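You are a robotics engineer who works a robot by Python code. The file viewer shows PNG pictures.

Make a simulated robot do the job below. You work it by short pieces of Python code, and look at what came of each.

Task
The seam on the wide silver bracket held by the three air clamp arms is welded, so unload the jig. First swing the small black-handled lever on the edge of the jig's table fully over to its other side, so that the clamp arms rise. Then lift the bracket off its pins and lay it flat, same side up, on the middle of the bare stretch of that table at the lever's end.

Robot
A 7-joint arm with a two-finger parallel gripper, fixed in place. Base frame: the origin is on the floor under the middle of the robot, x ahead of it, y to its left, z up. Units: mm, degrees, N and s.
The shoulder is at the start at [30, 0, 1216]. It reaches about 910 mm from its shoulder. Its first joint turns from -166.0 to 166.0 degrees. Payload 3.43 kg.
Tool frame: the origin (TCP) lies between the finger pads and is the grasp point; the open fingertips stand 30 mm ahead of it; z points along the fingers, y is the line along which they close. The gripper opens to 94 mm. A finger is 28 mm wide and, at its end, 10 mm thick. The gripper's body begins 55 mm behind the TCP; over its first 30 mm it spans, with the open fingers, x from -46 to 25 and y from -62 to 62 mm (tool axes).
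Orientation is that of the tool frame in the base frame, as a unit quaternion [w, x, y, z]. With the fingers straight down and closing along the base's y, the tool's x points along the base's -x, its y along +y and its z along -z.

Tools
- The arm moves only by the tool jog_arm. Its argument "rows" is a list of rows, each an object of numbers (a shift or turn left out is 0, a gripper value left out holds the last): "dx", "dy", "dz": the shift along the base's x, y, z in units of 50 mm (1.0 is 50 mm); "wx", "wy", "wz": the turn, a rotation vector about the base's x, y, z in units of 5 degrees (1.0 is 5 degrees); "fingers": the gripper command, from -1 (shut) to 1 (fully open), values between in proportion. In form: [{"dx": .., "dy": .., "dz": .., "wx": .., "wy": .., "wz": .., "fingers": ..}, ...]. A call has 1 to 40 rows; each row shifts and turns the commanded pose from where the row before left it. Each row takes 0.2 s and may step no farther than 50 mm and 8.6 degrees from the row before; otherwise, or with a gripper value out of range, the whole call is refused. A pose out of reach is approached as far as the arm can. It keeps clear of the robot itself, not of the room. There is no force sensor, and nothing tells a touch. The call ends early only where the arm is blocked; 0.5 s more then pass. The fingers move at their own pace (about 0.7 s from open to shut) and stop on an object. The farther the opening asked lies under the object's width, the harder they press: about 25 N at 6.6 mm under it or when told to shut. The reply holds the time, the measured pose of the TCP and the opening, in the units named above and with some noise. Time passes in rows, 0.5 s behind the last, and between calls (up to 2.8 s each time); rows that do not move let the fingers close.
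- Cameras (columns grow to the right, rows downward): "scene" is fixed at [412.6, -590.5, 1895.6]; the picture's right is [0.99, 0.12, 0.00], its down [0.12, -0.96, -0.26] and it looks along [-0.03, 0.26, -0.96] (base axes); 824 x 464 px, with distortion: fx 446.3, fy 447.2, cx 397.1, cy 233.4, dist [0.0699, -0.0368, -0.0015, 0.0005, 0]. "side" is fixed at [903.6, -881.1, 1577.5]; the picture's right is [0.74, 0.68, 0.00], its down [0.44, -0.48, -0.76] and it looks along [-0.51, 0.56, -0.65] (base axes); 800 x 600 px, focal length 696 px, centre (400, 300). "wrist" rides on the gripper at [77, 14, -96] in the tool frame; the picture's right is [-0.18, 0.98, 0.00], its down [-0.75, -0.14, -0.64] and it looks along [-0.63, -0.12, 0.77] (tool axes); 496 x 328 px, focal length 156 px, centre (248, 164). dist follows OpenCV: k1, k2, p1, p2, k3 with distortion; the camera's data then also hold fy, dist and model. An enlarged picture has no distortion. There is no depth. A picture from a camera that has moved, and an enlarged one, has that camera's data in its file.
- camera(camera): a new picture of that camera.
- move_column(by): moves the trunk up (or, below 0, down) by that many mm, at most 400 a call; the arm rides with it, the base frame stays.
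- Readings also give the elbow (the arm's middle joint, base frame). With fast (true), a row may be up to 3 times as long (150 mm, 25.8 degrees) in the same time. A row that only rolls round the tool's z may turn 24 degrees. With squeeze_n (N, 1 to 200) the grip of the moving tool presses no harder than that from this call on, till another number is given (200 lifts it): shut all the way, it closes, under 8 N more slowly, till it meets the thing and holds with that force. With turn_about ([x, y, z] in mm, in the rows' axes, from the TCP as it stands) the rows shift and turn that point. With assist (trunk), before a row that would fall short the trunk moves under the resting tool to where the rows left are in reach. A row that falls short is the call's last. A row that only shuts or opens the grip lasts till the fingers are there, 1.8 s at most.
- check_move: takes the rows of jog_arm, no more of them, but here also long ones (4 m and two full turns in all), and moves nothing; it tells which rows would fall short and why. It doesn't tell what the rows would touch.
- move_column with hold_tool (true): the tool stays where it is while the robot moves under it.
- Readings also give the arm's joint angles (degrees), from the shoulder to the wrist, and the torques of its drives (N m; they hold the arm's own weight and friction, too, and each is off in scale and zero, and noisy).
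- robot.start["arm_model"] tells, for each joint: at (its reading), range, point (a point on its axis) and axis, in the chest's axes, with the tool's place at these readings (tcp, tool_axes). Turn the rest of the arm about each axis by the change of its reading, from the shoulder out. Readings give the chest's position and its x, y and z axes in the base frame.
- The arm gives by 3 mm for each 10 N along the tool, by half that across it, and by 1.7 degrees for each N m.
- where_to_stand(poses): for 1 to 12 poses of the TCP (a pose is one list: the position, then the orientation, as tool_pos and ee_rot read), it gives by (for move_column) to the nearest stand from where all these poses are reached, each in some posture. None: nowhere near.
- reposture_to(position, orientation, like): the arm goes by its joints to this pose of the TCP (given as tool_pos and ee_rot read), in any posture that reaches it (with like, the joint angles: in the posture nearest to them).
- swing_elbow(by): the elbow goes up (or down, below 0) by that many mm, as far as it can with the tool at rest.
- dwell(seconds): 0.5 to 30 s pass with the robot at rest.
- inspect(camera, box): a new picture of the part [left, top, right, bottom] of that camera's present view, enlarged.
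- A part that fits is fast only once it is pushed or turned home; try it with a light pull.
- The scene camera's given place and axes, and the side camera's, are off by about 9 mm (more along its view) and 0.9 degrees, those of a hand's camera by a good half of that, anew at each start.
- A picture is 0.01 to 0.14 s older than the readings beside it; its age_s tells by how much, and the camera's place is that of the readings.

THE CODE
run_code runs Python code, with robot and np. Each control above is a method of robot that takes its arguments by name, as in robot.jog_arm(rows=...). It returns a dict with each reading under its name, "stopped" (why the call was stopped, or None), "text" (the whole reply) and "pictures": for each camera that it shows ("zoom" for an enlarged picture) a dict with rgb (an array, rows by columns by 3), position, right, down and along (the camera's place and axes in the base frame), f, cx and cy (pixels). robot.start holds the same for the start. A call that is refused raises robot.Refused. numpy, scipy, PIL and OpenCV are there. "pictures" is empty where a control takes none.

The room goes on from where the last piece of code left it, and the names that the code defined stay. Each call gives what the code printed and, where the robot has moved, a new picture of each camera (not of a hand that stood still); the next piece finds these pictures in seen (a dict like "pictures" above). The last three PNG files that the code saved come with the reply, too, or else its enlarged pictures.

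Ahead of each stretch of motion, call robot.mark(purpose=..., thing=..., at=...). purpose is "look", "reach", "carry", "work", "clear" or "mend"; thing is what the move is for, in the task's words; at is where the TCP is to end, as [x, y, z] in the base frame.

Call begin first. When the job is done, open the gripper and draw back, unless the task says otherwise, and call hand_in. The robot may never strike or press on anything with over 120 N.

Request:
begin()

```text
The code runs in /workdir/runs/start0.
time: 0.0
tool_pos: [417.7, 166.6, 1141.7]
ee_rot: [0.0, 0.0, 1.0, 0.001]
width: 94.2
joint angles: [-20.5, 18.3, 3.1, 114.7, -1.4, 47.1, 24.4]
joint torques: [-1.5, -16.5, -0.54, -4.97, -0.1, -0.02, -0.01]
elbow: [170.9, 52.1, 1547.2]
trunk travel left (down, up): [-225.0, 365.0]
chest position: [0.2, 1.1, 1216.7]
chest axes: [[1.0, 0.0, -0.0002], [0.0, 1.0, -0.0001], [0.0002, 0.0001, 1.0]]
at 0 s; pictures: scene, wrist, side
```

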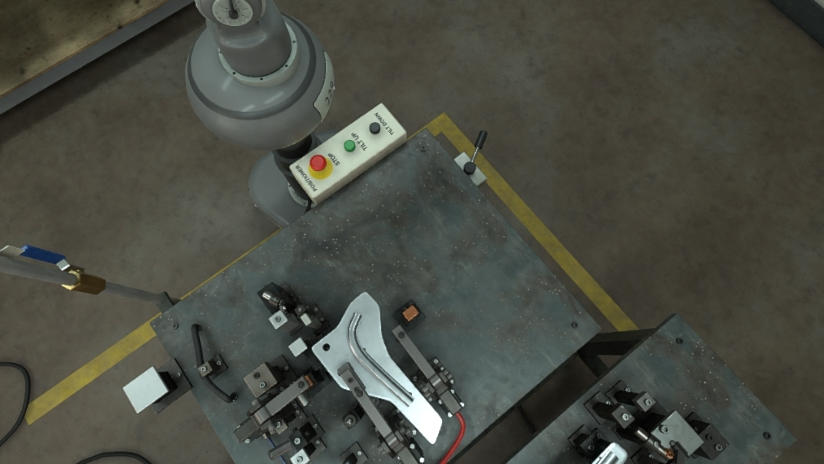

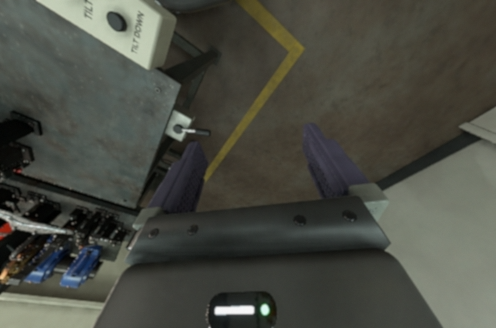

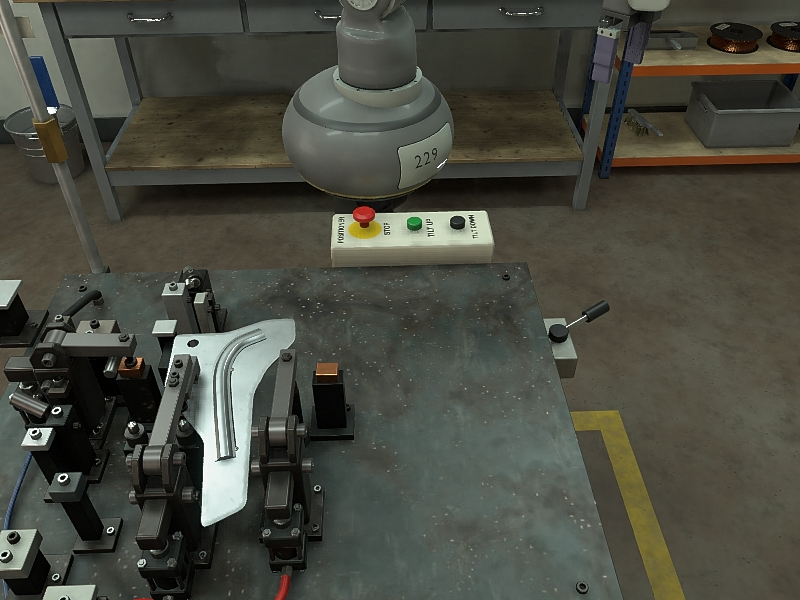

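```python
from PIL import Image
import cv2
print(robot.start.keys())
print(robot.start['arm_model'])
for k,v in robot.start['pictures'].items():
    print(k,{a:b for a,b in v.items() if a!='rgb'})
Z={}
def zoom(cam,box,name):
    r=robot.inspect(camera=cam,box=box)
    p=r['pictures']['zoom']; Z[name]=p
    Image.fromarray(np.asarray(p['rgb']).astype(np.uint8)).save(name+'.png')
    print(name,np.asarray(p['rgb']).shape,{a:b for a,b in p.items() if a!='rgb'})
    return p
zoom('scene',[430,110,520,200],'sc_lever')
zoom('side',[520,280,640,400],'sd_lever')
zoom('scene',[230,270,490,464],'sc_br')
```

```text
dict_keys(['stopped', 'text', 'time', 'tool_pos', 'ee_rot', 'width', 'joint angles', 'joint torques', 'elbow', 'trunk travel left (down, up)', 'chest position', 'chest axes', 'pictures', 'arm_model'])
{'at': [-20.52, 18.31, 3.12, 114.65, -1.36, 47.05, 24.41], 'range': [[-164.0, 164.0], [-84.0, 118.0], [-147.0, 147.0], [2.0, 147.0], [-164.0, 164.0], [-115.0, 115.0], [-172.0, 172.0]], 'point': [[29.8, -0.1, -165.4], [29.8, -0.1, 0.2], [61.9, 11.9, 103.9], [169.4, 54.4, 334.1], [264.7, 96.6, 288.3], [417.1, 165.7, 132.8], [417.2, 165.7, 62.8]], 'axis': [[0.0002, 0.0001, -1.0], [-0.3506, 0.9365, 0.0], [0.294, 0.1101, 0.9494], [-0.3984, 0.917, 0.0171], [0.667, 0.3024, -0.6809], [-0.4133, 0.9106, -0.0003], [0.0006, -0.0001, -1.0]], 'slides': [False, False, False, False, False, False, False], 'tcp': [417.2, 165.7, -72.2], 'tool_axes': [[-1.0, -0.0001, -0.0006], [-0.0001, 1.0, -0.0001], [0.0006, -0.0001, -1.0]]}
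scene {'position': array([ 412.6, -590.5, 1895.6]), 'right': array([0.9924, 0.1229, 0.    ]), 'down': array([ 0.1186, -0.9574, -0.2632]), 'along': array([-0.0324,  0.2612, -0.9647]), 'f': 446.3, 'cx': 397.1, 'cy': 233.4, 'fy': 447.2, 'dist': array([ 0.0699, -0.0368, -0.0015,  0.0005,  0.    ]), 'model': 'radial', 'age_s': 0.023}
wrist {'position': array([ 341.4,  180. , 1239.2]), 'right': array([ 1.847e-01,  9.828e-01, -5.000e-04]), 'down': array([ 0.7535, -0.1414,  0.6422]), 'along': array([ 0.631 , -0.119 , -0.7665]), 'f': 156.4, 'cx': 248.0, 'cy': 164.0, 'age_s': 0.037}
side {'position': array([ 903.6, -881.1, 1577.5]), 'right': array([0.7357, 0.6773, 0.    ]), 'down': array([ 0.4424, -0.4806, -0.7571]), 'along': array([-0.5128,  0.5571, -0.6533]), 'f': 695.7, 'cx': 400.0, 'cy': 300.0, 'age_s': 0.044}
sc_lever (460, 824, 3) {'position': array([ 412.6, -590.5, 1895.6]), 'right': array([0.9924, 0.1229, 0.    ]), 'down': array([ 0.1186, -0.9574, -0.2632]), 'along': array([-0.0324,  0.2612, -0.9647]), 'f': 2300.0, 'cx': 12.8, 'cy': 630.4, 'age_s': 0.023}
sd_lever (600, 800, 3) {'position': array([ 903.6, -881.1, 1577.5]), 'right': array([0.7357, 0.6773, 0.    ]), 'down': array([ 0.4424, -0.4806, -0.7571]), 'along': array([-0.5128,  0.5571, -0.6533]), 'f': 3478.7, 'cx': -500.0, 'cy': 100.0, 'age_s': 0.044}
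sc_br (460, 824, 3) {'position': array([ 412.6, -590.5, 1895.6]), 'right': array([0.9924, 0.1229, 0.    ]), 'down': array([ 0.1186, -0.9574, -0.2632]), 'along': array([-0.0324,  0.2612, -0.9647]), 'f': 1076.5, 'cx': 500.1, 'cy': -87.8, 'age_s': 0.023}
at 0 s; pictures: sc_lever.png, sd_lever.png, sc_br.png
```

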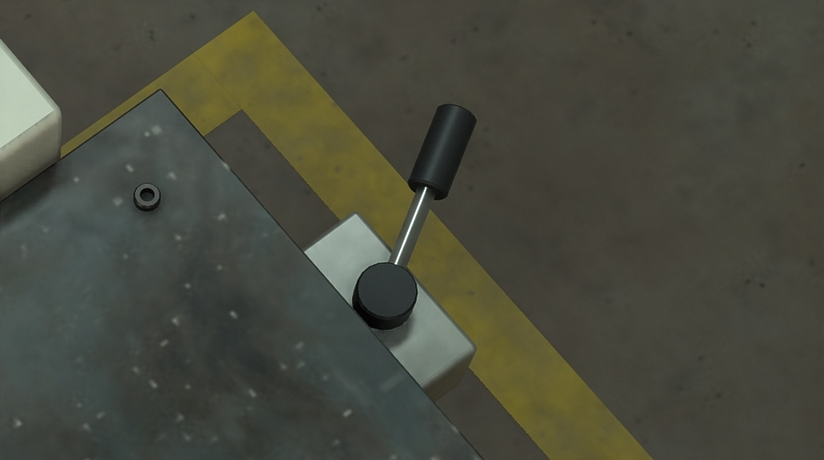

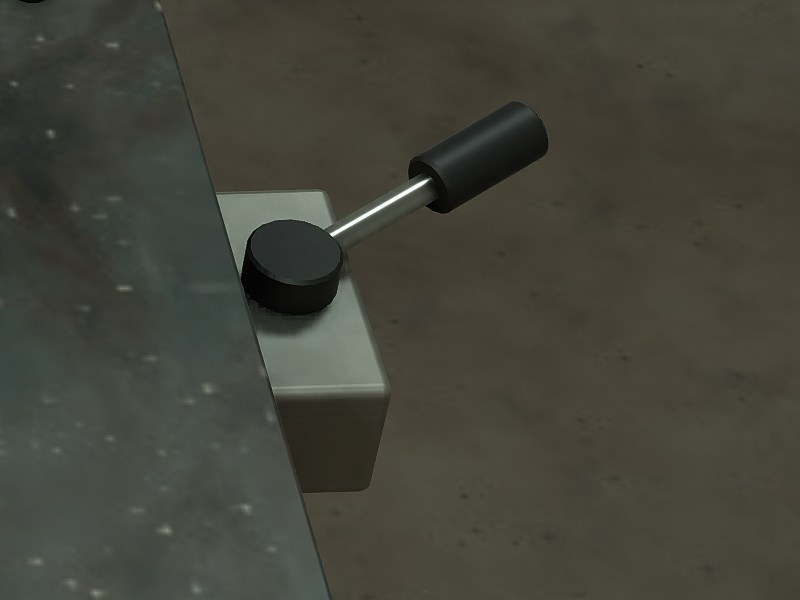

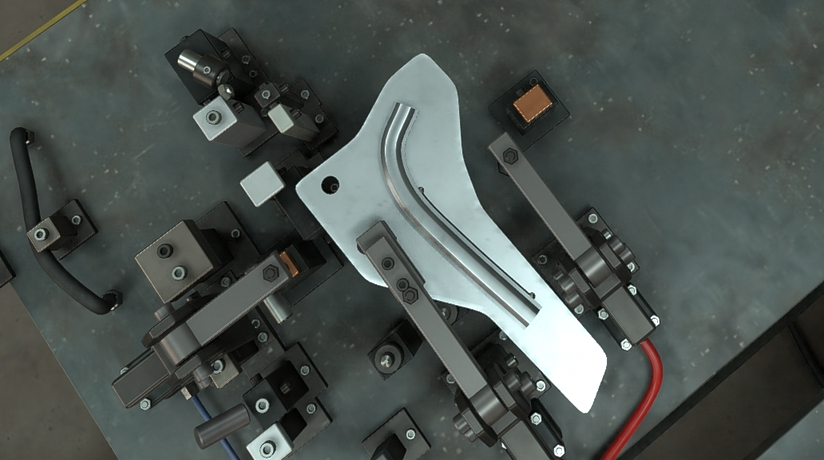

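```python
zoom('side',[0,250,400,600],'sd_br')
zoom('side',[140,290,340,440],'sd_br1')
zoom('side',[130,400,330,550],'sd_br2')
```

```text
sd_br (600, 800, 3) {'position': array([ 903.6, -881.1, 1577.5]), 'right': array([0.7357, 0.6773, 0.    ]), 'down': array([ 0.4424, -0.4806, -0.7571]), 'along': array([-0.5128,  0.5571, -0.6533]), 'f': 1192.7, 'cx': 685.7, 'cy': 85.7, 'age_s': 0.044}
sd_br1 (600, 800, 3) {'position': array([ 903.6, -881.1, 1577.5]), 'right': array([0.7357, 0.6773, 0.    ]), 'down': array([ 0.4424, -0.4806, -0.7571]), 'along': array([-0.5128,  0.5571, -0.6533]), 'f': 2782.9, 'cx': 1040.0, 'cy': 40.0, 'age_s': 0.044}
sd_br2 (600, 800, 3) {'position': array([ 903.6, -881.1, 1577.5]), 'right': array([0.7357, 0.6773, 0.    ]), 'down': array([ 0.4424, -0.4806, -0.7571]), 'along': array([-0.5128,  0.5571, -0.6533]), 'f': 2782.9, 'cx': 1080.0, 'cy': -400.0, 'age_s': 0.044}
at 0 s; pictures: sd_br.png, sd_br1.png, sd_br2.png
```

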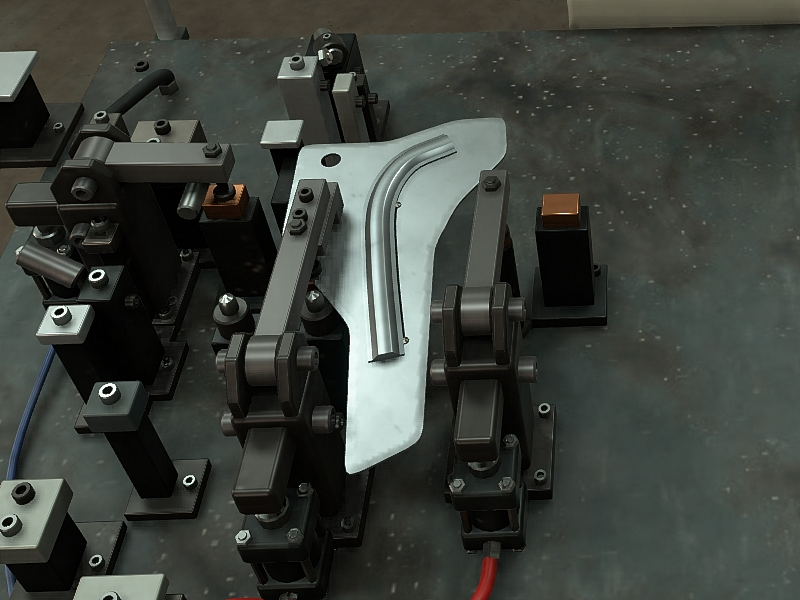

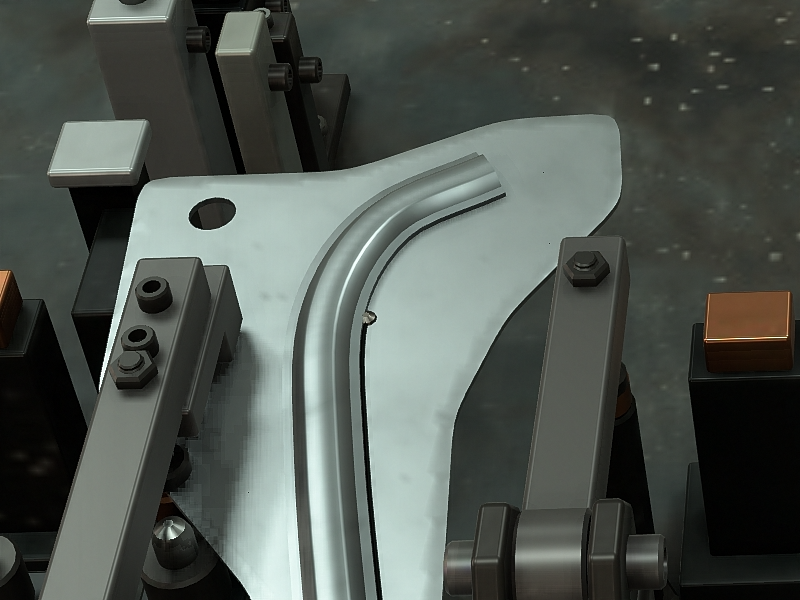

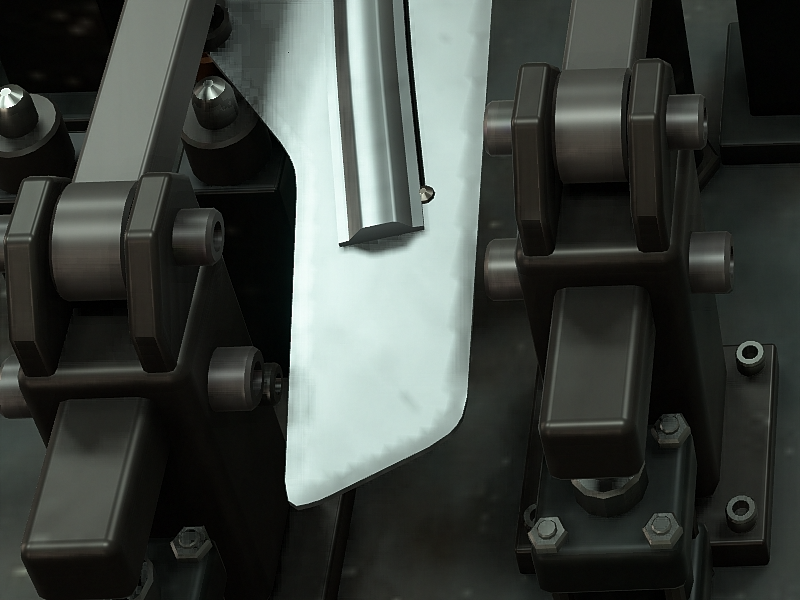

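```python
zoom('scene',[290,285,420,385],'sc_br1')
zoom('scene',[330,355,470,455],'sc_br2')
zoom('wrist',[140,70,240,170],'wr_lever')
```

```text
sc_br1 (460, 824, 3) {'position': array([ 412.6, -590.5, 1895.6]), 'right': array([0.9924, 0.1229, 0.    ]), 'down': array([ 0.1186, -0.9574, -0.2632]), 'along': array([-0.0324,  0.2612, -0.9647]), 'f': 2073.0, 'cx': 606.6, 'cy': -238.7, 'age_s': 0.023}
sc_br2 (460, 824, 3) {'position': array([ 412.6, -590.5, 1895.6]), 'right': array([0.9924, 0.1229, 0.    ]), 'down': array([ 0.1186, -0.9574, -0.2632]), 'along': array([-0.0324,  0.2612, -0.9647]), 'f': 2100.4, 'cx': 398.6, 'cy': -568.4, 'age_s': 0.023}
wr_lever (328, 496, 3) {'position': array([ 341.4,  180. , 1239.2]), 'right': array([ 1.847e-01,  9.828e-01, -5.000e-04]), 'down': array([ 0.7535, -0.1414,  0.6422]), 'along': array([ 0.631 , -0.119 , -0.7665]), 'f': 513.0, 'cx': 438.2, 'cy': 308.3, 'age_s': 0.037}
at 0 s; pictures: sc_br1.png, sc_br2.png, wr_lever.png
```

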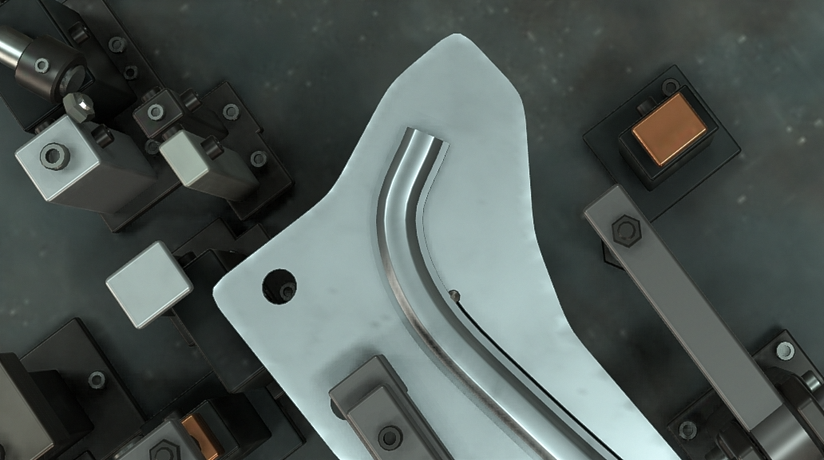

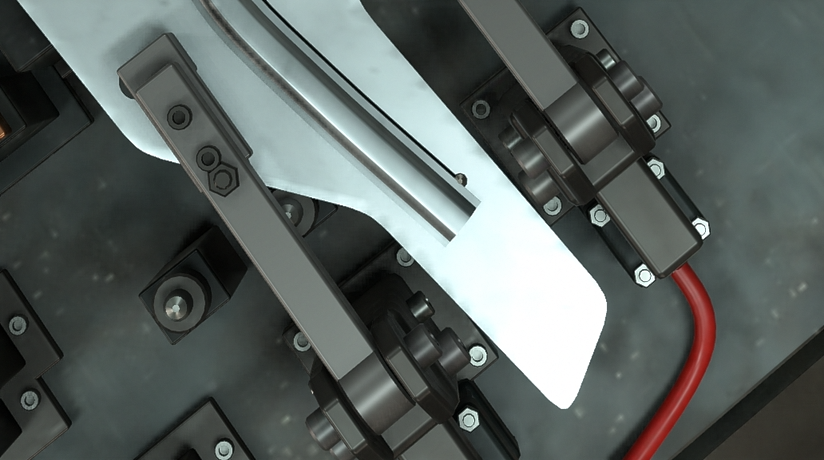

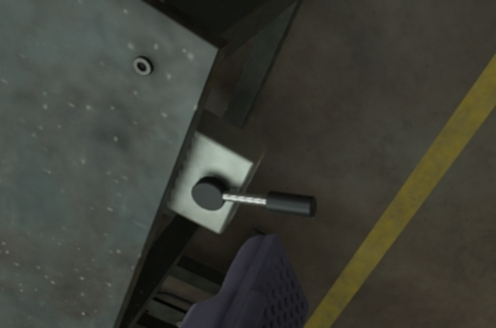

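```python
S=robot.start['pictures']
def ray(p,u,v):
    if 'dist' in p and p.get('dist') is not None:
        K=np.array([[p['f'],0,p['cx']],[0,p.get('fy',p['f']),p['cy']],[0,0,1]])
        x,y=cv2.undistortPoints(np.array([[[u,v]]],float),K,np.array(p['dist'],float))[0,0]
    else:
        x=(u-p['cx'])/p['f'];y=(v-p['cy'])/p['f']
    d=x*np.array(p['right'])+y*np.array(p['down'])+np.array(p['along'])
    return np.array(p['position'],float),d/np.linalg.norm(d)
def tri(*obs):
    A=np.zeros((3,3));b=np.zeros(3);R=[]
    for p,u,v in obs:
        o,d=ray(p,u,v);M=np.eye(3)-np.outer(d,d);A+=M;b+=M@o;R.append((o,M))
    X=np.linalg.solve(A,b)
    return X.round(1),[round(float(np.linalg.norm(M@(X-o))),1) for o,M in R]
def onz(p,u,v,z):
    o,d=ray(p,u,v);return o+d*(z-o[2])/d[2]
def proj(p,X):
    d=np.array(X,float)-p['position']
    x=d@p['right']/(d@p['along']);y=d@p['down']/(d@p['along'])
    if p.get('dist') is not None:
        k1,k2,p1,p2,k3=p['dist'];r2=x*x+y*y;c=1+k1*r2+k2*r2*r2+k3*r2**3
        x,y=x*c+2*p1*x*y+p2*(r2+2*x*x),y*c+p1*(r2+2*y*y)+2*p2*x*y
    return np.array([p['f']*x+p['cx'],p.get('fy',p['f'])*y+p['cy']])
print('hub',tri((Z['sc_lever'],386,290),(Z['sd_lever'],294,250)),tri((Z['sc_lever'],386,290),(Z['sd_lever'],294,250),(Z['wr_lever'],207,194)))
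print('handle end',tri((Z['sc_lever'],458,113),(Z['sd_lever'],530,125)),tri((Z['sc_lever'],458,113),(Z['sd_lever'],530,125),(Z['wr_lever'],313,206)))
print('handle base',tri((Z['sc_lever'],427,188),(Z['sd_lever'],427,185)),tri((Z['sc_lever'],427,188),(Z['sd_lever'],427,185),(Z['wr_lever'],268,201)))
print('rod base',tri((Z['sc_lever'],399,264),(Z['sd_lever'],335,240)))
print('corner',tri((Z['sc_lever'],161,89),(S['side'],526,263)),tri((Z['sc_lever'],161,89),(S['side'],526,263),(Z['wr_lever'],219,48)))
print('bolt',tri((Z['sc_lever'],147,194),(S['side'],506,276)),tri((Z['sc_lever'],147,194),(S['side'],506,276),(Z['wr_lever'],142,66)))
print('bolt2',tri((S['scene'],574.5,324.5),(S['side'],582,586)))
print('bolt3',tri((S['scene'],175.5,325.5),(S['side'],83,288)))
print('hole',tri((Z['sc_br1'],279,287),(Z['sd_br1'],212,213)))
print('tack1',tri((Z['sc_br1'],455,296),(Z['sd_br1'],369,318)))
print('tack2',tri((Z['sc_br2'],461,179),(Z['sd_br2'],426,194)))
print('rib end1 L',tri((Z['sc_br1'],407,127),(Z['sd_br1'],477,152)))
print('rib end1 R',tri((Z['sc_br1'],449,145),(Z['sd_br1'],506,193)))
print('rib end2 L',tri((Z['sc_br2'],447,246),(Z['sd_br2'],339,243)))
print('rib end2 R',tri((Z['sc_br2'],481,202),(Z['sd_br2'],424,227)))
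print('tip far',tri((Z['sc_br2'],566,408),(Z['sd_br2'],294,505)))
print('tip near',tri((Z['sc_br1'],457,34),(Z['sd_br1'],611,116)))
print('corner',tri((Z['sc_br1'],214,291),(Z['sd_br1'],148,182)))
print('copper',tri((Z['sc_br1'],669,127),(Z['sd_br1'],750,316)))
print('pin a',tri((Z['sc_br2'],176,307),(Z['sd_br2'],9,92)))
print('clamp R nut',tri((Z['sc_br1'],625,231),(Z['sd_br1'],585,260)))
print('clamp M nut',tri((Z['sc_br2'],222,179),(Z['sd_br1'],131,362)))
```

```text
hub (array([539.5, -97.5, 805.7]), [5.7, 5.7]) (array([535.1, -85.7, 788.3]), [10.3, 6.1, 5.2])
handle end (array([567.3,   2.7, 811.9]), [6.4, 6.4]) (array([563.3,  14.6, 796.2]), [10.7, 5.9, 5.6])
handle base (array([555.1, -39. , 805.4]), [7.1, 7.1]) (array([551.5, -28.6, 791. ]), [10.5, 6.6, 4.6])
rod base (array([545.3, -80.9, 802.4]), [5.9, 5.9])
corner (array([412.9, -11.2, 827.6]), [6.4, 6.4]) (array([409.2,  -2.4, 817. ]), [8.1, 6.7, 2.6])
bolt (array([412.7, -73.1, 834.2]), [5.4, 5.4]) (array([408.9, -64. , 822.4]), [7.4, 6.4, 2.7])
bolt2 (array([ 801.3, -473.6,  850.9]), [3.5, 3.5])
bolt3 (array([-105.6, -581.1,  823.8]), [2.8, 2.8])
hole (array([ 267.2, -589.4,  945.9]), [2.4, 2.4])
tack1 (array([ 345.2, -584.2,  948.5]), [1.7, 1.7])
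tack2 (array([ 448.7, -656.2,  952.1]), [2.1, 2.1])
rib end1 L (array([ 313. , -514.6,  950.8]), [0.9, 0.9])
rib end1 R (array([ 333. , -519.6,  948.5]), [1.4, 1.4])
rib end2 L (array([ 445.9, -683.1,  954.1]), [2.3, 2.3])
rib end2 R (array([ 458.2, -664.1,  953.5]), [2.3, 2.3])
tip far (array([ 502.2, -738.5,  954. ]), [3.1, 3.1])
tip near (array([ 328.9, -470.2,  947. ]), [0.4, 0.4])
corner (array([ 238.7, -594.7,  945. ]), [2.3, 2.3])
copper (array([ 429.9, -500.2,  945.2]), [0.1, 0.1])
pin a (array([ 337.6, -718.4,  959.3]), [4.0, 4.0])
clamp R nut (array([ 416.1, -549.7,  997. ]), [1.2, 1.2])
clamp M nut (array([ 351.5, -664. ,  996.6]), [3.1, 3.1])
at 0 s; pictures: none, as the robot has not moved
```

```python
zoom('side',[570,0,690,100],'sd_grip')
zoom('wrist',[0,0,248,164],'wr_a')
zoom('wrist',[0,120,200,328],'wr_b')
```

```text
sd_grip (600, 800, 3) {'position': array([ 903.6, -881.1, 1577.5]), 'right': array([0.7357, 0.6773, 0.    ]), 'down': array([ 0.4424, -0.4806, -0.7571]), 'along': array([-0.5128,  0.5571, -0.6533]), 'f': 4174.4, 'cx': -980.0, 'cy': 1800.0, 'age_s': 0.044}
wr_a (328, 496, 3) {'position': array([ 341.4,  180. , 1239.2]), 'right': array([ 1.847e-01,  9.828e-01, -5.000e-04]), 'down': array([ 0.7535, -0.1414,  0.6422]), 'along': array([ 0.631 , -0.119 , -0.7665]), 'f': 312.8, 'cx': 496.0, 'cy': 328.0, 'age_s': 0.037}
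wr_b (328, 496, 3) {'position': array([ 341.4,  180. , 1239.2]), 'right': array([ 1.847e-01,  9.828e-01, -5.000e-04]), 'down': array([ 0.7535, -0.1414,  0.6422]), 'along': array([ 0.631 , -0.119 , -0.7665]), 'f': 246.6, 'cx': 391.1, 'cy': 69.4, 'age_s': 0.037}
at 0 s; pictures: sd_grip.png, wr_a.png, wr_b.png
```

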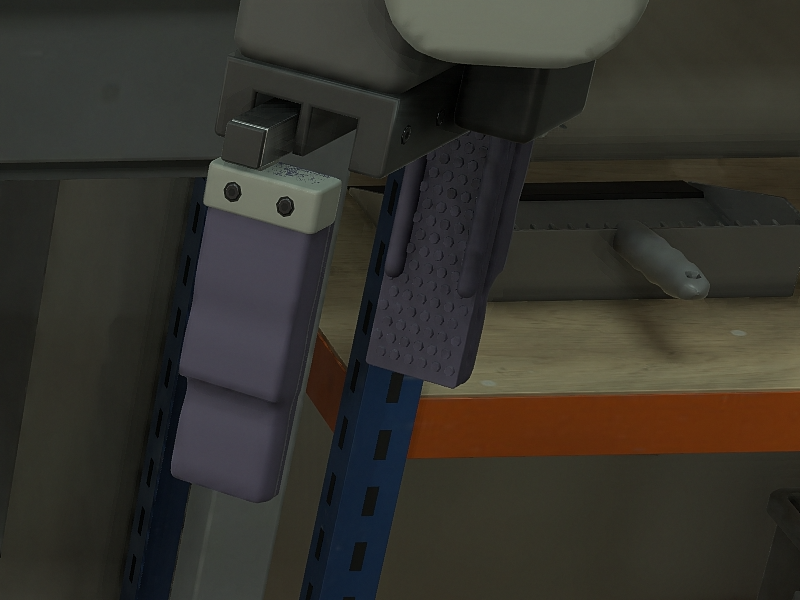

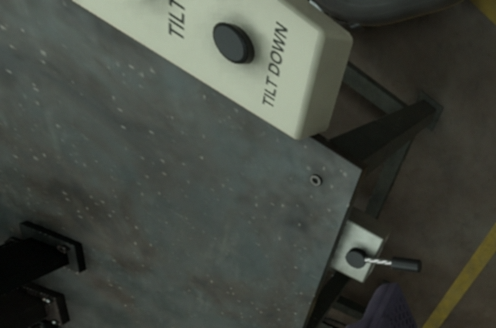

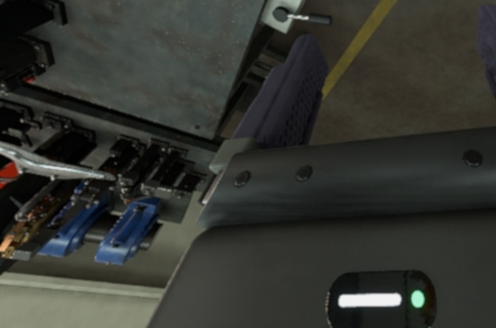

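```python
zoom('side',[320,180,540,300],'sd_box')
zoom('scene',[280,95,450,215],'sc_box')
zoom('wrist',[150,100,400,260],'wr_f')
```

```text
sd_box (600, 800, 3) {'position': array([ 903.6, -881.1, 1577.5]), 'right': array([0.7357, 0.6773, 0.    ]), 'down': array([ 0.4424, -0.4806, -0.7571]), 'along': array([-0.5128,  0.5571, -0.6533]), 'f': 2529.9, 'cx': 290.9, 'cy': 518.2, 'age_s': 0.044}
sc_box (460, 824, 3) {'position': array([ 412.6, -590.5, 1895.6]), 'right': array([0.9924, 0.1229, 0.    ]), 'down': array([ 0.1186, -0.9574, -0.2632]), 'along': array([-0.0324,  0.2612, -0.9647]), 'f': 1727.8, 'cx': 535.4, 'cy': 530.5, 'age_s': 0.023}
wr_f (328, 496, 3) {'position': array([ 341.4,  180. , 1239.2]), 'right': array([ 1.847e-01,  9.828e-01, -5.000e-04]), 'down': array([ 0.7535, -0.1414,  0.6422]), 'along': array([ 0.631 , -0.119 , -0.7665]), 'f': 310.3, 'cx': 194.4, 'cy': 132.3, 'age_s': 0.037}
at 0 s; pictures: sd_box.png, sc_box.png, wr_f.png
```

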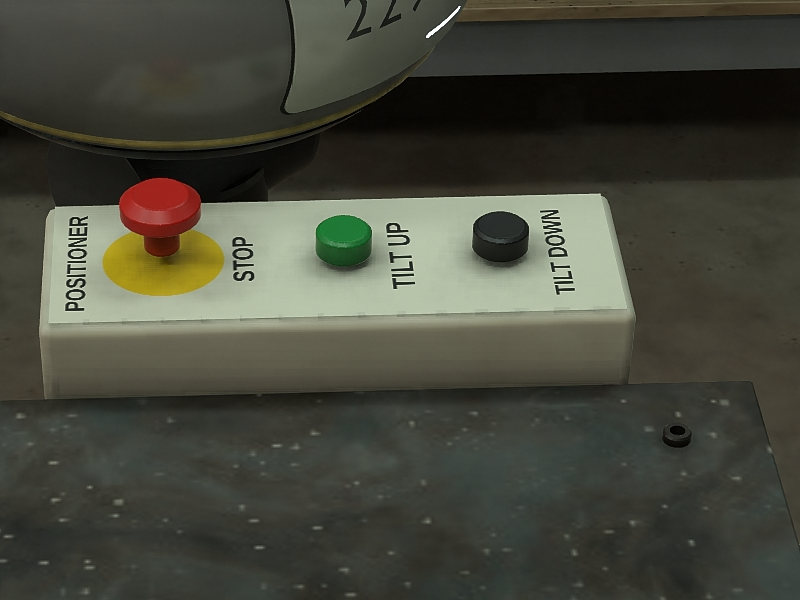

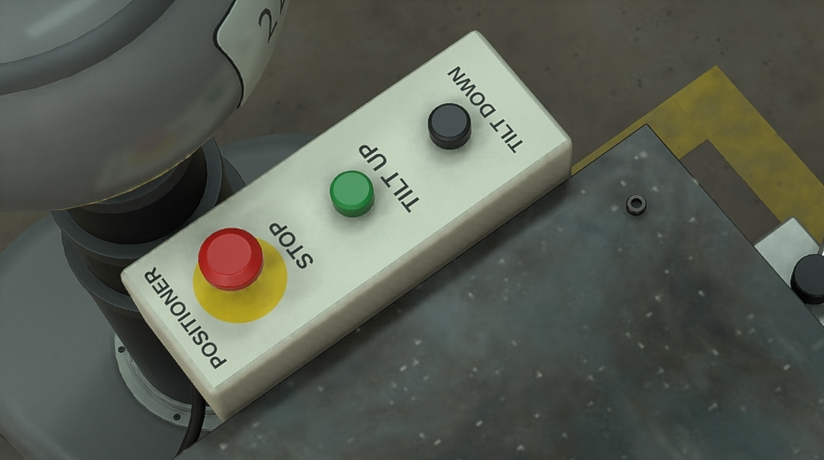

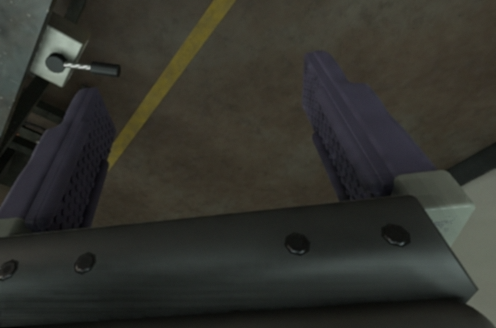

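```python
zoom('side',[540,390,700,600],'sd_floor')
zoom('scene',[540,290,690,375],'sc_b2')
zoom('wrist',[250,10,350,80],'wr_floor')
```

```text
sd_floor (600, 800, 3) {'position': array([ 903.6, -881.1, 1577.5]), 'right': array([0.7357, 0.6773, 0.    ]), 'down': array([ 0.4424, -0.4806, -0.7571]), 'along': array([-0.5128,  0.5571, -0.6533]), 'f': 1987.8, 'cx': -228.6, 'cy': -257.1, 'age_s': 0.044}
sc_b2 (460, 824, 3) {'position': array([ 412.6, -590.5, 1895.6]), 'right': array([0.9924, 0.1229, 0.    ]), 'down': array([ 0.1186, -0.9574, -0.2632]), 'along': array([-0.0324,  0.2612, -0.9647]), 'f': 2434.4, 'cx': -753.5, 'cy': -302.7, 'age_s': 0.023}
wr_floor (328, 496, 3) {'position': array([ 341.4,  180. , 1239.2]), 'right': array([ 1.847e-01,  9.828e-01, -5.000e-04]), 'down': array([ 0.7535, -0.1414,  0.6422]), 'along': array([ 0.631 , -0.119 , -0.7665]), 'f': 732.9, 'cx': 4.3, 'cy': 721.6, 'age_s': 0.037}
at 0 s; pictures: sd_floor.png, sc_b2.png, wr_floor.png
```

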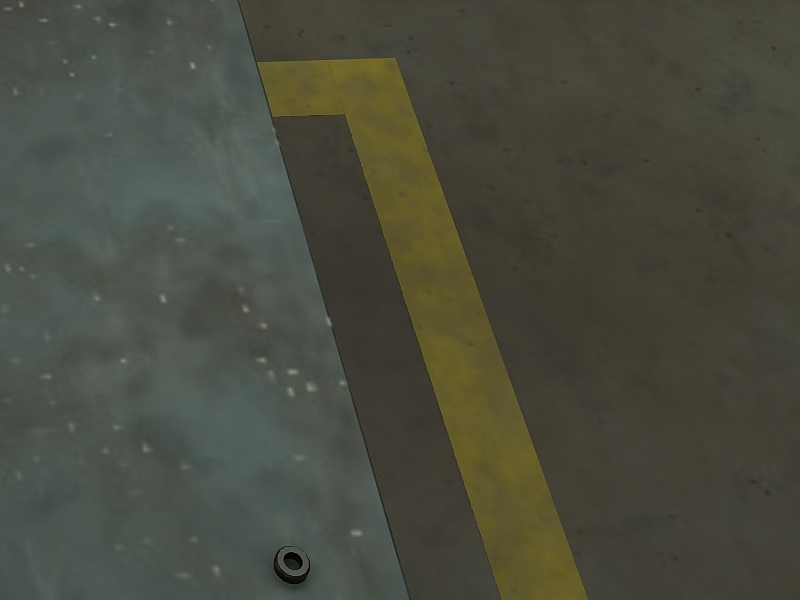

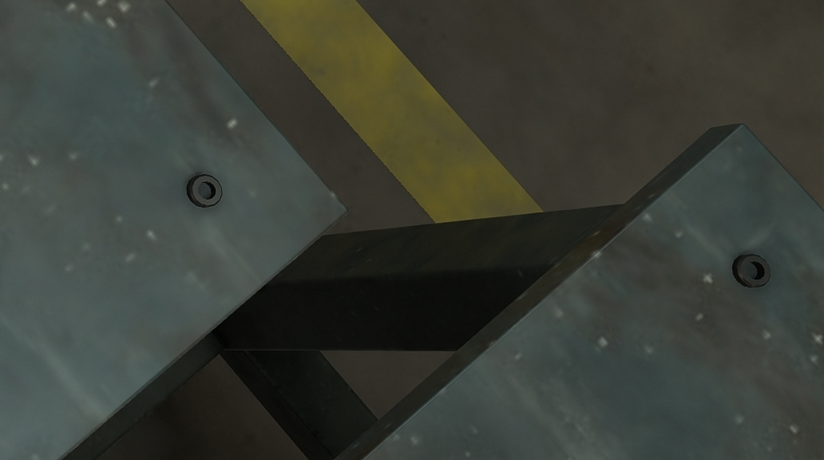

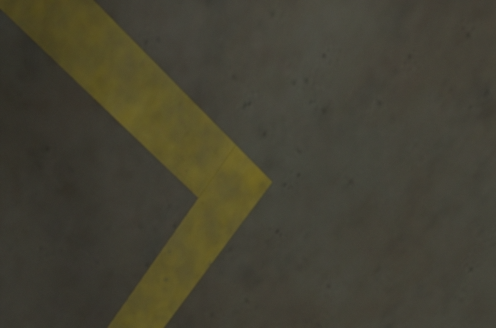

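```python
zoom('side',[30,240,160,340],'sd_b3')
zoom('scene',[115,280,265,420],'sc_b3')
zoom('side',[530,540,640,600],'sd_b2')
```

```text
sd_b3 (600, 800, 3) {'position': array([ 903.6, -881.1, 1577.5]), 'right': array([0.7357, 0.6773, 0.    ]), 'down': array([ 0.4424, -0.4806, -0.7571]), 'along': array([-0.5128,  0.5571, -0.6533]), 'f': 4174.4, 'cx': 2230.0, 'cy': 360.0, 'age_s': 0.044}
sc_b3 (460, 824, 3) {'position': array([ 412.6, -590.5, 1895.6]), 'right': array([0.9924, 0.1229, 0.    ]), 'down': array([ 0.1186, -0.9574, -0.2632]), 'along': array([-0.0324,  0.2612, -0.9647]), 'f': 1487.1, 'cx': 1089.5, 'cy': -152.7, 'age_s': 0.023}
sd_b2 (600, 800, 3) {'position': array([ 903.6, -881.1, 1577.5]), 'right': array([0.7357, 0.6773, 0.    ]), 'down': array([ 0.4424, -0.4806, -0.7571]), 'along': array([-0.5128,  0.5571, -0.6533]), 'f': 5059.9, 'cx': -945.5, 'cy': -1581.8, 'age_s': 0.044}
at 0 s; pictures: sd_b3.png, sc_b3.png, sd_b2.png
```

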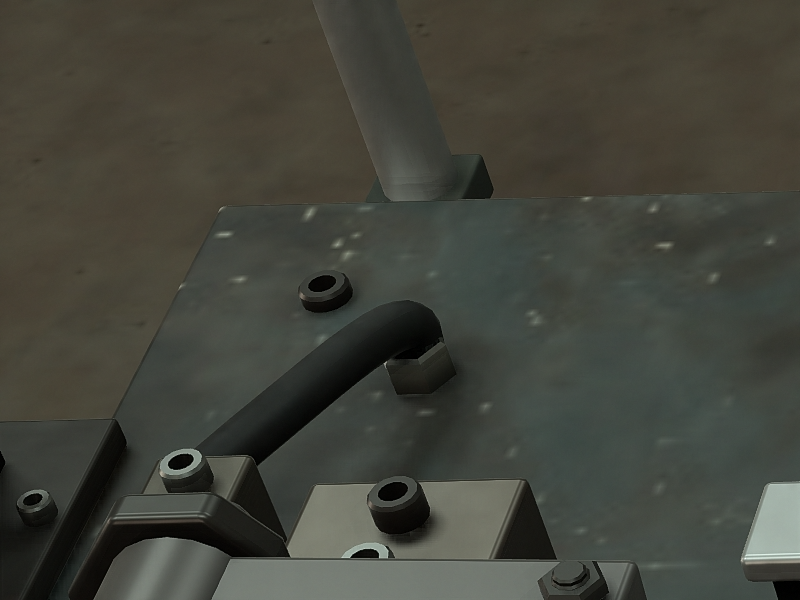

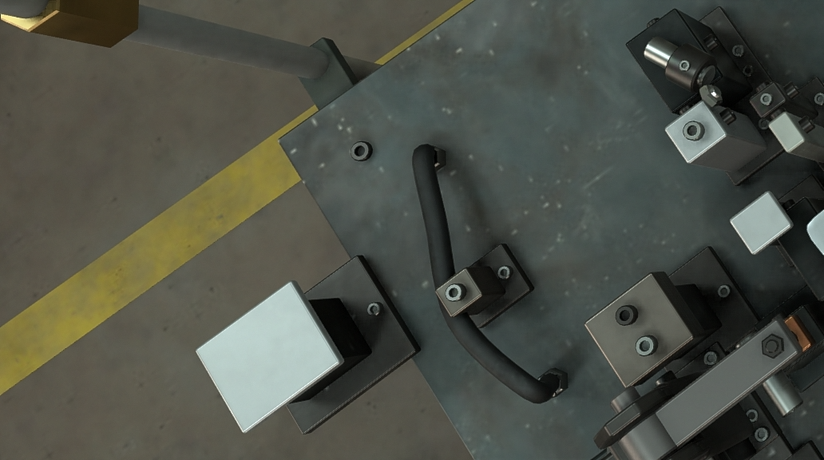

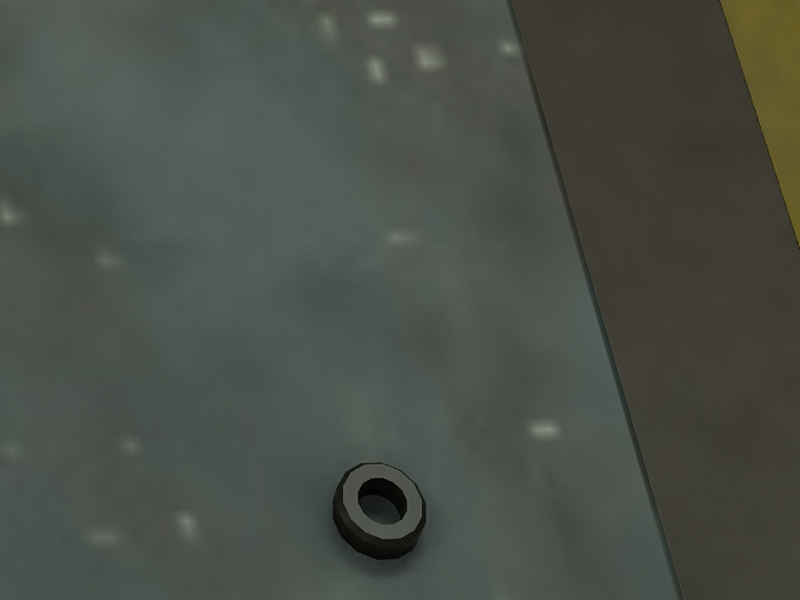

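```python
from scipy.optimize import least_squares
from scipy.spatial.transform import Rotation as Rot
def q2R(q): return Rot.from_quat([q[1],q[2],q[3],q[0]]).as_matrix()
def R2q(R):
    q=Rot.from_matrix(R).as_quat(); return [q[3],q[0],q[1],q[2]]
Z['scene']=S['scene'];Z['side']=S['side'];Z['wrist0']=S['wrist']
def camof(n): return 0 if n.startswith('sc') else (1 if n.startswith(('sd','side')) else 2)
def corr(p,c,x):
    d=x[6*c:6*c+6]
    A=np.array([p['right'],p['down'],p['along']],float).T
    U,_,V=np.linalg.svd(A);A=U@V
    A2=A@Rot.from_rotvec(np.radians(d[3:])).as_matrix()
    q={k:v for k,v in p.items() if k!='rgb'}
    q['position']=np.array(p['position'])+A@d[:3];q['right'],q['down'],q['along']=A2.T
    return q
PTS={
'hub':[('sc_lever',386,290),('sd_lever',294,250),('wr_lever',207,194)],
'hend':[('sc_lever',458,113),('sd_lever',530,125),('wr_lever',313,206)],
'hbase':[('sc_lever',427,188),('sd_lever',427,185),('wr_lever',268,201)],
'c1':[('sc_lever',161,89),('sd_box',752,381),('wr_lever',219,48)],
'b1':[('sc_lever',147,195),('sd_box',677.5,431),('wr_lever',142,66)],
'b2':[('sc_b2',206,190),('sd_b2',382,501)],
'b3':[('sc_b3',360,151),('sd_b3',322,285)],
'c3':[('sc_b3',279,141),('sd_b3',221,207)],
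'fo':[('sc_lever',254,11),('sd_floor',395,58),('wr_floor',272,182)],
'fi':[('sc_lever',242,110),('sd_floor',345,114),('wr_floor',197,197)],
'black':[('sc_box',449.5,123),('sd_box',501,226),('wr_a',231,42)],
'green':[('sc_box',351.5,190),('sd_box',344,229)],
'red':[('sc_box',230,255),('sd_box',160,194)],
'hole':[('sc_br1',279,287),('sd_br1',212,213)],
'tack1':[('sc_br1',455,296),('sd_br1',369,318)],
'tack2':[('sc_br2',461,179),('sd_br2',426,194)],
'r1L':[('sc_br1',407,127),('sd_br1',477,152)],
'r1R':[('sc_br1',449,145),('sd_br1',506,193)],
'r2L':[('sc_br2',447,246),('sd_br2',339,243)],
'r2R':[('sc_br2',481,202),('sd_br2',424,227)],
'nutR':[('sc_br1',625,231),('sd_br1',585,260)],
'nutM':[('sc_br2',222,179),('sd_br1',131,362)],
'nutL':[('sc_b3',772,345),('sd_b3',568,572)],
'k1':[('sc_b3',454,292),('sd_b3',181,461)],
'k2':[('sc_b3',626,314),('sd_b3',392,492)],
'pina':[('sc_br2',176,307),('sd_br2',9,92)],
}
LEVEL=[['b1','b2','b3'],['c1','c3'],['r1L','r1R','r2L','r2R'],['tack1','tack2'],['black','green']]
FLOOR=['fo','fi']
KNOWN=[('sd_grip',412,375,np.array([417.7,166.6+47,1111.7]),1.5)]
def ba(verbose=True):
    names=list(PTS)
    X0=np.array([tri(*[(Z[n],u,v) for n,u,v in PTS[k]])[0] for k in names])
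    def res(x):
        P=dict(zip(names,x[18:].reshape(-1,3)));r=[]
        C={}
        def cam(n):
            if n not in C: C[n]=corr(Z[n],camof(n),x)
            return C[n]
        for k in names:
            for n,u,v in PTS[k]:
                base=[446,696,156][camof(n)]
                s=max(1.2,0.3*Z[n]['f']/base)*(2 if k in('hend','hbase') else 1)
                r+=list((proj(cam(n),P[k])-[u,v])/s)
        for n,u,v,X,s in KNOWN:
            dist=np.linalg.norm(X-Z[n]['position'])
            r+=list((proj(cam(n),X)-[u,v])/(s*Z[n]['f']/dist))
        for g in LEVEL:
            z=np.array([P[k][2] for k in g]);r+=list((z-z.mean())/0.7)
        for k in FLOOR: r.append((P[k][2]-1)/1.)
        for c,s in enumerate([1,1,0.55]):
            r+=list(x[6*c:6*c+3]/(s*np.array([5,5,9])));r+=list(x[6*c+3:6*c+6]/(s*0.55))
        return np.array(r)
    sol=least_squares(res,np.r_[np.zeros(18),X0.ravel()],loss='soft_l1',f_scale=2)
    global CX,P3
    CX=sol.x[:18];P3=dict(zip(names,sol.x[18:].reshape(-1,3)))
    cov=np.linalg.inv(sol.jac.T@sol.jac);sd=np.sqrt(np.diag(cov))[18:].reshape(-1,3)
    if verbose:
        print('cost',sol.cost);print(CX.reshape(3,6).round(2))
        for k,s in zip(names,sd):
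            print(k,P3[k].round(1),s.round(1),[(proj(C_(n),P3[k])-[u,v]).round(1).tolist() for n,u,v in PTS[k]])
        for n,u,v,X,s in KNOWN: print('known',n,(proj(C_(n),X)-[u,v]).round(1))
def C_(n): return corr(Z[n],camof(n),CX)
ba()
```

```text
cost 14.513563114286303
[[-3.07 -3.24 26.29 -0.33 -0.44 -0.15]
 [-1.34  3.21 -1.89 -0.21 -0.12  0.1 ]
 [-2.7  -0.56 -3.62  0.19 -0.15 -0.29]]
hub [529.6 -92.  782. ] [2. 3. 2.] [[-0.6, 0.4], [0.1, -0.1], [0.4, 0.5]]
hend [557.8   8.8 788.3] [2.1 3.1 2.4] [[0.3, -0.5], [-0.5, 0.2], [0.2, 0.3]]
hbase [545.6 -34.7 782.9] [2.1 3.2 2.5] [[-0.7, 2.9], [1.4, -1.2], [0.2, -1.0]]
c1 [403.8  -8.8 810.1] [1.8 2.8 1.9] [[0.2, 0.2], [0.1, -0.2], [-0.1, -0.2]]
b1 [403.6 -71.1 815.6] [1.9 2.9 2. ] [[0.5, 0.7], [0.4, -0.2], [-0.2, -0.8]]
b2 [ 797.  -466.1  815.8] [3.2 3.8 2.2] [[-0.5, -0.3], [0.1, 0.4]]
b3 [-112.  -584.5  815.4] [4.  4.5 2.2] [[0.6, 0.0], [-0.5, -0.7]]
c3 [-173.5 -584.9  810.2] [4.2 4.6 2.1] [[0.1, -0.4], [-0.3, 0.2]]
fo [475.4 515.4   0.9] [3.1 4.6 1. ] [[0.2, 0.3], [0.3, -0.5], [-0.6, -0.4]]
fi [474.7 416.2   1. ] [3.  4.5 1. ] [[0.3, -0.2], [-0.6, 0.2], [0.5, 0.3]]
black [277.8 -53.7 866.2] [1.9 2.8 1.9] [[-0.6, -0.6], [0.1, 0.2], [-0.5, 0.7]]
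green [ 222.8 -108.4  866.5] [2.1 3.  2. ] [[-0.2, -0.2], [0.1, 0.4]]
red [ 160.  -172.3  890.5] [2.3 3.2 2.1] [[-0.1, 0.1], [0.1, -0.0]]
hole [ 257.7 -588.5  930.7] [2.9 4.  2.5] [[0.3, -0.4], [-0.3, 0.0]]
tack1 [ 335.  -582.6  931.2] [2.8 3.9 2.5] [[-0.2, 0.0], [0.1, 0.1]]
tack2 [ 438.  -654.4  931.1] [3.  4.1 2.5] [[-0.1, 0.3], [0.1, -0.1]]
r1L [ 302.6 -512.7  933.8] [2.7 3.7 2.4] [[-1.4, -0.6], [0.4, 1.1]]
r1R [ 323.5 -517.9  932.7] [2.7 3.7 2.4] [[1.3, -0.6], [-0.8, -0.3]]
r2L [ 435.1 -681.6  933. ] [3.1 4.2 2.5] [[-0.7, 1.0], [0.6, -0.1]]
r2R [ 447.7 -662.2  932.6] [3.  4.1 2.5] [[0.7, 0.3], [-0.2, -0.4]]
nutR [ 406.  -546.9  979.4] [2.7 3.7 2.4] [[0.6, -0.7], [-0.5, 0.1]]
nutM [ 341.5 -662.6  980. ] [3.  4.1 2.5] [[0.2, -0.3], [-0.2, 0.0]]
nutL [ 229.4 -660.6  978. ] [3.2 4.2 2.6] [[-0.5, 0.7], [0.7, -0.1]]
k1 [  -3.1 -664.1  868.1] [3.8 4.6 2.7] [[0.0, -0.1], [-0.1, 0.0]]
k2 [ 130.8 -658.3  937.3] [3.4 4.3 2.6] [[-0.8, 1.1], [1.1, -0.1]]
pina [ 327.3 -717.7  941.5] [3.2 4.4 2.7] [[0.7, -0.9], [-0.6, 0.1]]
known sd_grip [-2.7  1.1]
at 0 s; pictures: none, as the robot has not moved
```

```python
def Rdown(yaw):
    # fingers down; yaw = turn about base z from the start orientation
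    return Rot.from_euler('z',yaw,degrees=True).as_matrix()@np.diag([-1.,1,-1])
CMD={'p':np.array(robot.start['tool_pos'],float),'R':q2R(robot.start['ee_rot']),'f':1.0}
def w2f(w): return float(np.clip(w/94*2-1,-1,1))
def mkrows(poses,p0=None,R0=None):
    p=CMD['p'] if p0 is None else p0;R=CMD['R'] if R0 is None else R0;rows=[]
    for P,Rn,f in poses:
        d=(np.array(P)-p)/50;w=np.degrees(Rot.from_matrix(Rn@R.T).as_rotvec())/5
        row=dict(dx=float(d[0]),dy=float(d[1]),dz=float(d[2]),wx=float(w[0]),wy=float(w[1]),wz=float(w[2]))
        if f is not None: row['fingers']=float(f)
        rows.append(row);p=np.array(P,float);R=Rn
    return rows
def ease(n,a=0.3):
    t=np.linspace(0,1,401);v=np.minimum(1,np.minimum(t,1-t)/a+0.15);s=np.r_[0,np.cumsum((v[1:]+v[:-1])/2)];s/=s[-1]
    return np.interp(np.arange(1,n+1)/n,t,s)
def bez(ctrl,s):
    c=[np.array(x,float) for x in ctrl]
    while len(c)>1: c=[a*(1-s)+b*s for a,b in zip(c[:-1],c[1:])]
    return c[0]
def path(ctrl,R1,f1=None,vmax=42,wmax=7.5,p0=None,R0=None,f0=None,rspan=(0,1),nmin=2):
    p0=CMD['p'] if p0 is None else p0;R0=CMD['R'] if R0 is None else R0;f0=CMD['f'] if f0 is None else f0
    ss=np.linspace(0,1,201);pts=np.array([bez([p0]+list(ctrl),s) for s in ss])
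    L=np.r_[0,np.cumsum(np.linalg.norm(np.diff(pts,axis=0),axis=1))]
    rv=Rot.from_matrix(R1@R0.T).as_rotvec()
    for n in range(nmin,80):
        out=[]
        for e in ease(n):
            P=np.array([np.interp(e*L[-1],L,pts[:,i]) for i in range(3)])
            k=float(np.clip((e-rspan[0])/(rspan[1]-rspan[0]),0,1))
            out.append((P,Rot.from_rotvec(rv*k).as_matrix()@R0,None if f1 is None else f0+(f1-f0)*min(1,e*1.5)))
        rows=mkrows(out,p0,R0)
        if max(np.linalg.norm([r['dx'],r['dy'],r['dz']])*50 for r in rows)<=vmax and max(np.linalg.norm([r['wx'],r['wy'],r['wz']])*5 for r in rows)<=wmax: return out
LOG=[]
def show(r):
    R=q2R(r['ee_rot']);e=np.degrees(Rot.from_matrix(R@CMD['R'].T).as_rotvec())
    print('t',r['time'],'stopped',r['stopped'],'pos',r['tool_pos'],'cmd',CMD['p'].round(1),'roterr',e.round(2),'w',r['width'])
    print(' q',r['joint angles'],'tau',r['joint torques'],'elbow',r['elbow'],'chest',r['chest position'])
def go(poses,**kw):
    rows=mkrows(poses);r=robot.jog_arm(rows=rows,**kw)
    CMD['p']=np.array(poses[-1][0],float);CMD['R']=poses[-1][1]
    for _,_,f in poses:
        if f is not None: CMD['f']=f
    LOG.append(r);show(r)
    if r['stopped']: print(r['text'])
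    return r
hub=P3['hub'].copy()
d=P3['hend']-hub;a0=np.degrees(np.arctan2(d[1],d[0]));print(a0,np.hypot(*d[:2]))
def lev(a,r=84,z=795): return np.array([hub[0]+r*np.cos(np.radians(a)),hub[1]+r*np.sin(np.radians(a)),z])
pp=path([lev(a0,z=1000),lev(a0,z=860)],Rdown(a0),w2f(56),rspan=(0,0.9))
print(len(pp))
chk=pp+[(lev(a0),Rdown(a0),None)]+[(lev(a),Rdown(a),None) for a in np.linspace(a0,a0-90,7)[1:]]
print(robot.check_move(rows=mkrows(chk))['text'])
for P in ([335,-580,955],[390,-620,955],[420,-660,955]):
    print(P,robot.where_to_stand(poses=[P+R2q(Rdown(-45))])['text'])
```

```text
74.38232983428543 104.68108773186228
15
every row is in reach
[335, -580, 955] by: 0.0
[390, -620, 955] by: None
[420, -660, 955] by: None
at 0 s; pictures: scene, wrist, side
```

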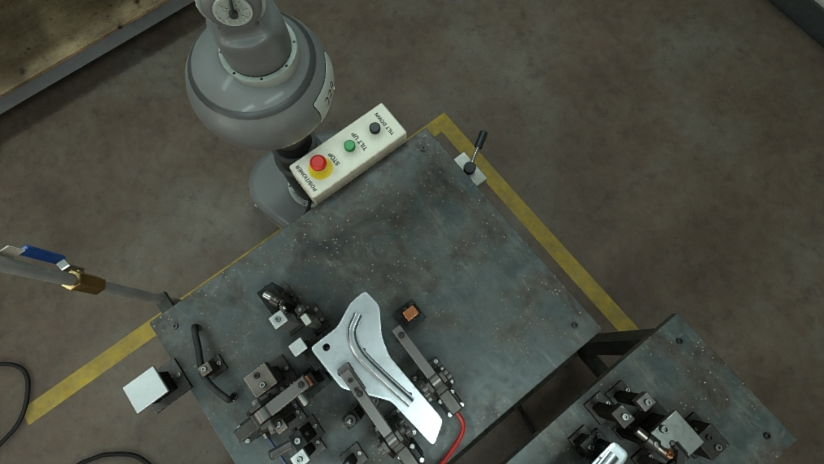

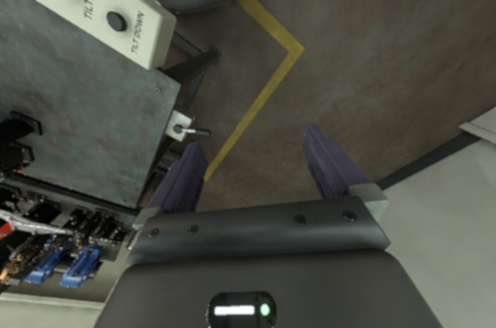

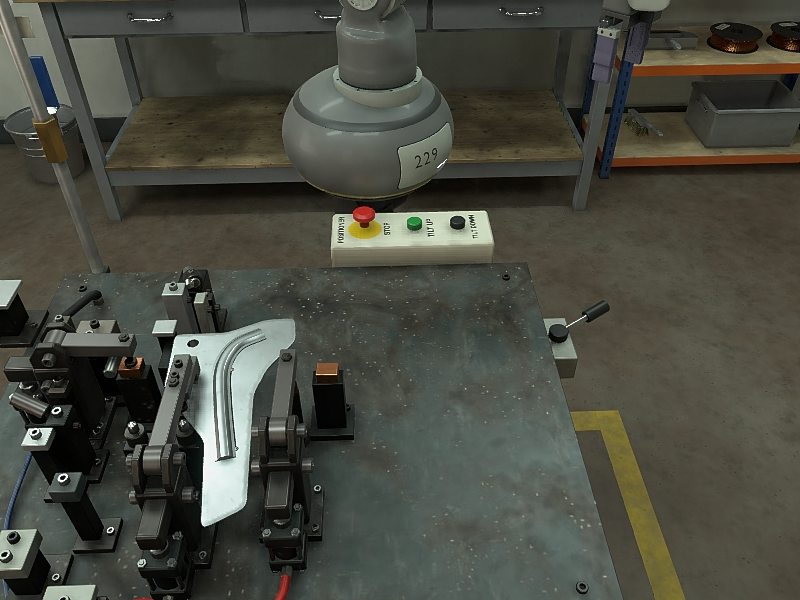

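```python
robot.mark(purpose='reach',thing='black-handled lever',at=lev(a0).round(1).tolist())
r=go(pp)
Z['wr1']=r['pictures']['wrist']
zoom('wrist',[150,60,350,220],'wr_l1')
zoom('side',[500,200,700,400],'sd_l1')
zoom('scene',[420,60,560,200],'sc_l1')
```

```text
t 3.5 stopped None pos [552.8, -12.2, 860.5] cmd [552.2 -11.1 860. ] roterr [ 0.12 -0.34 -0.07] w 56.1
 q [10.2, 63.1, 12.4, 91.6, -24.0, 27.7, -57.4] tau [-1.54, -24.02, 0.9, -2.55, -0.14, -0.08, 0.04] elbow [368.5, -53.7, 1349.0] chest [0.4, 0.9, 1216.7]
Traceback (most recent call last):
  File "code11", line 4, in <module>
    Z['wr1']=r['pictures']['wrist']
             ~~~~~~~~~~~~~^^^^^^^^^
KeyError: 'wrist'
at 4 s; pictures: scene, wrist, side
```

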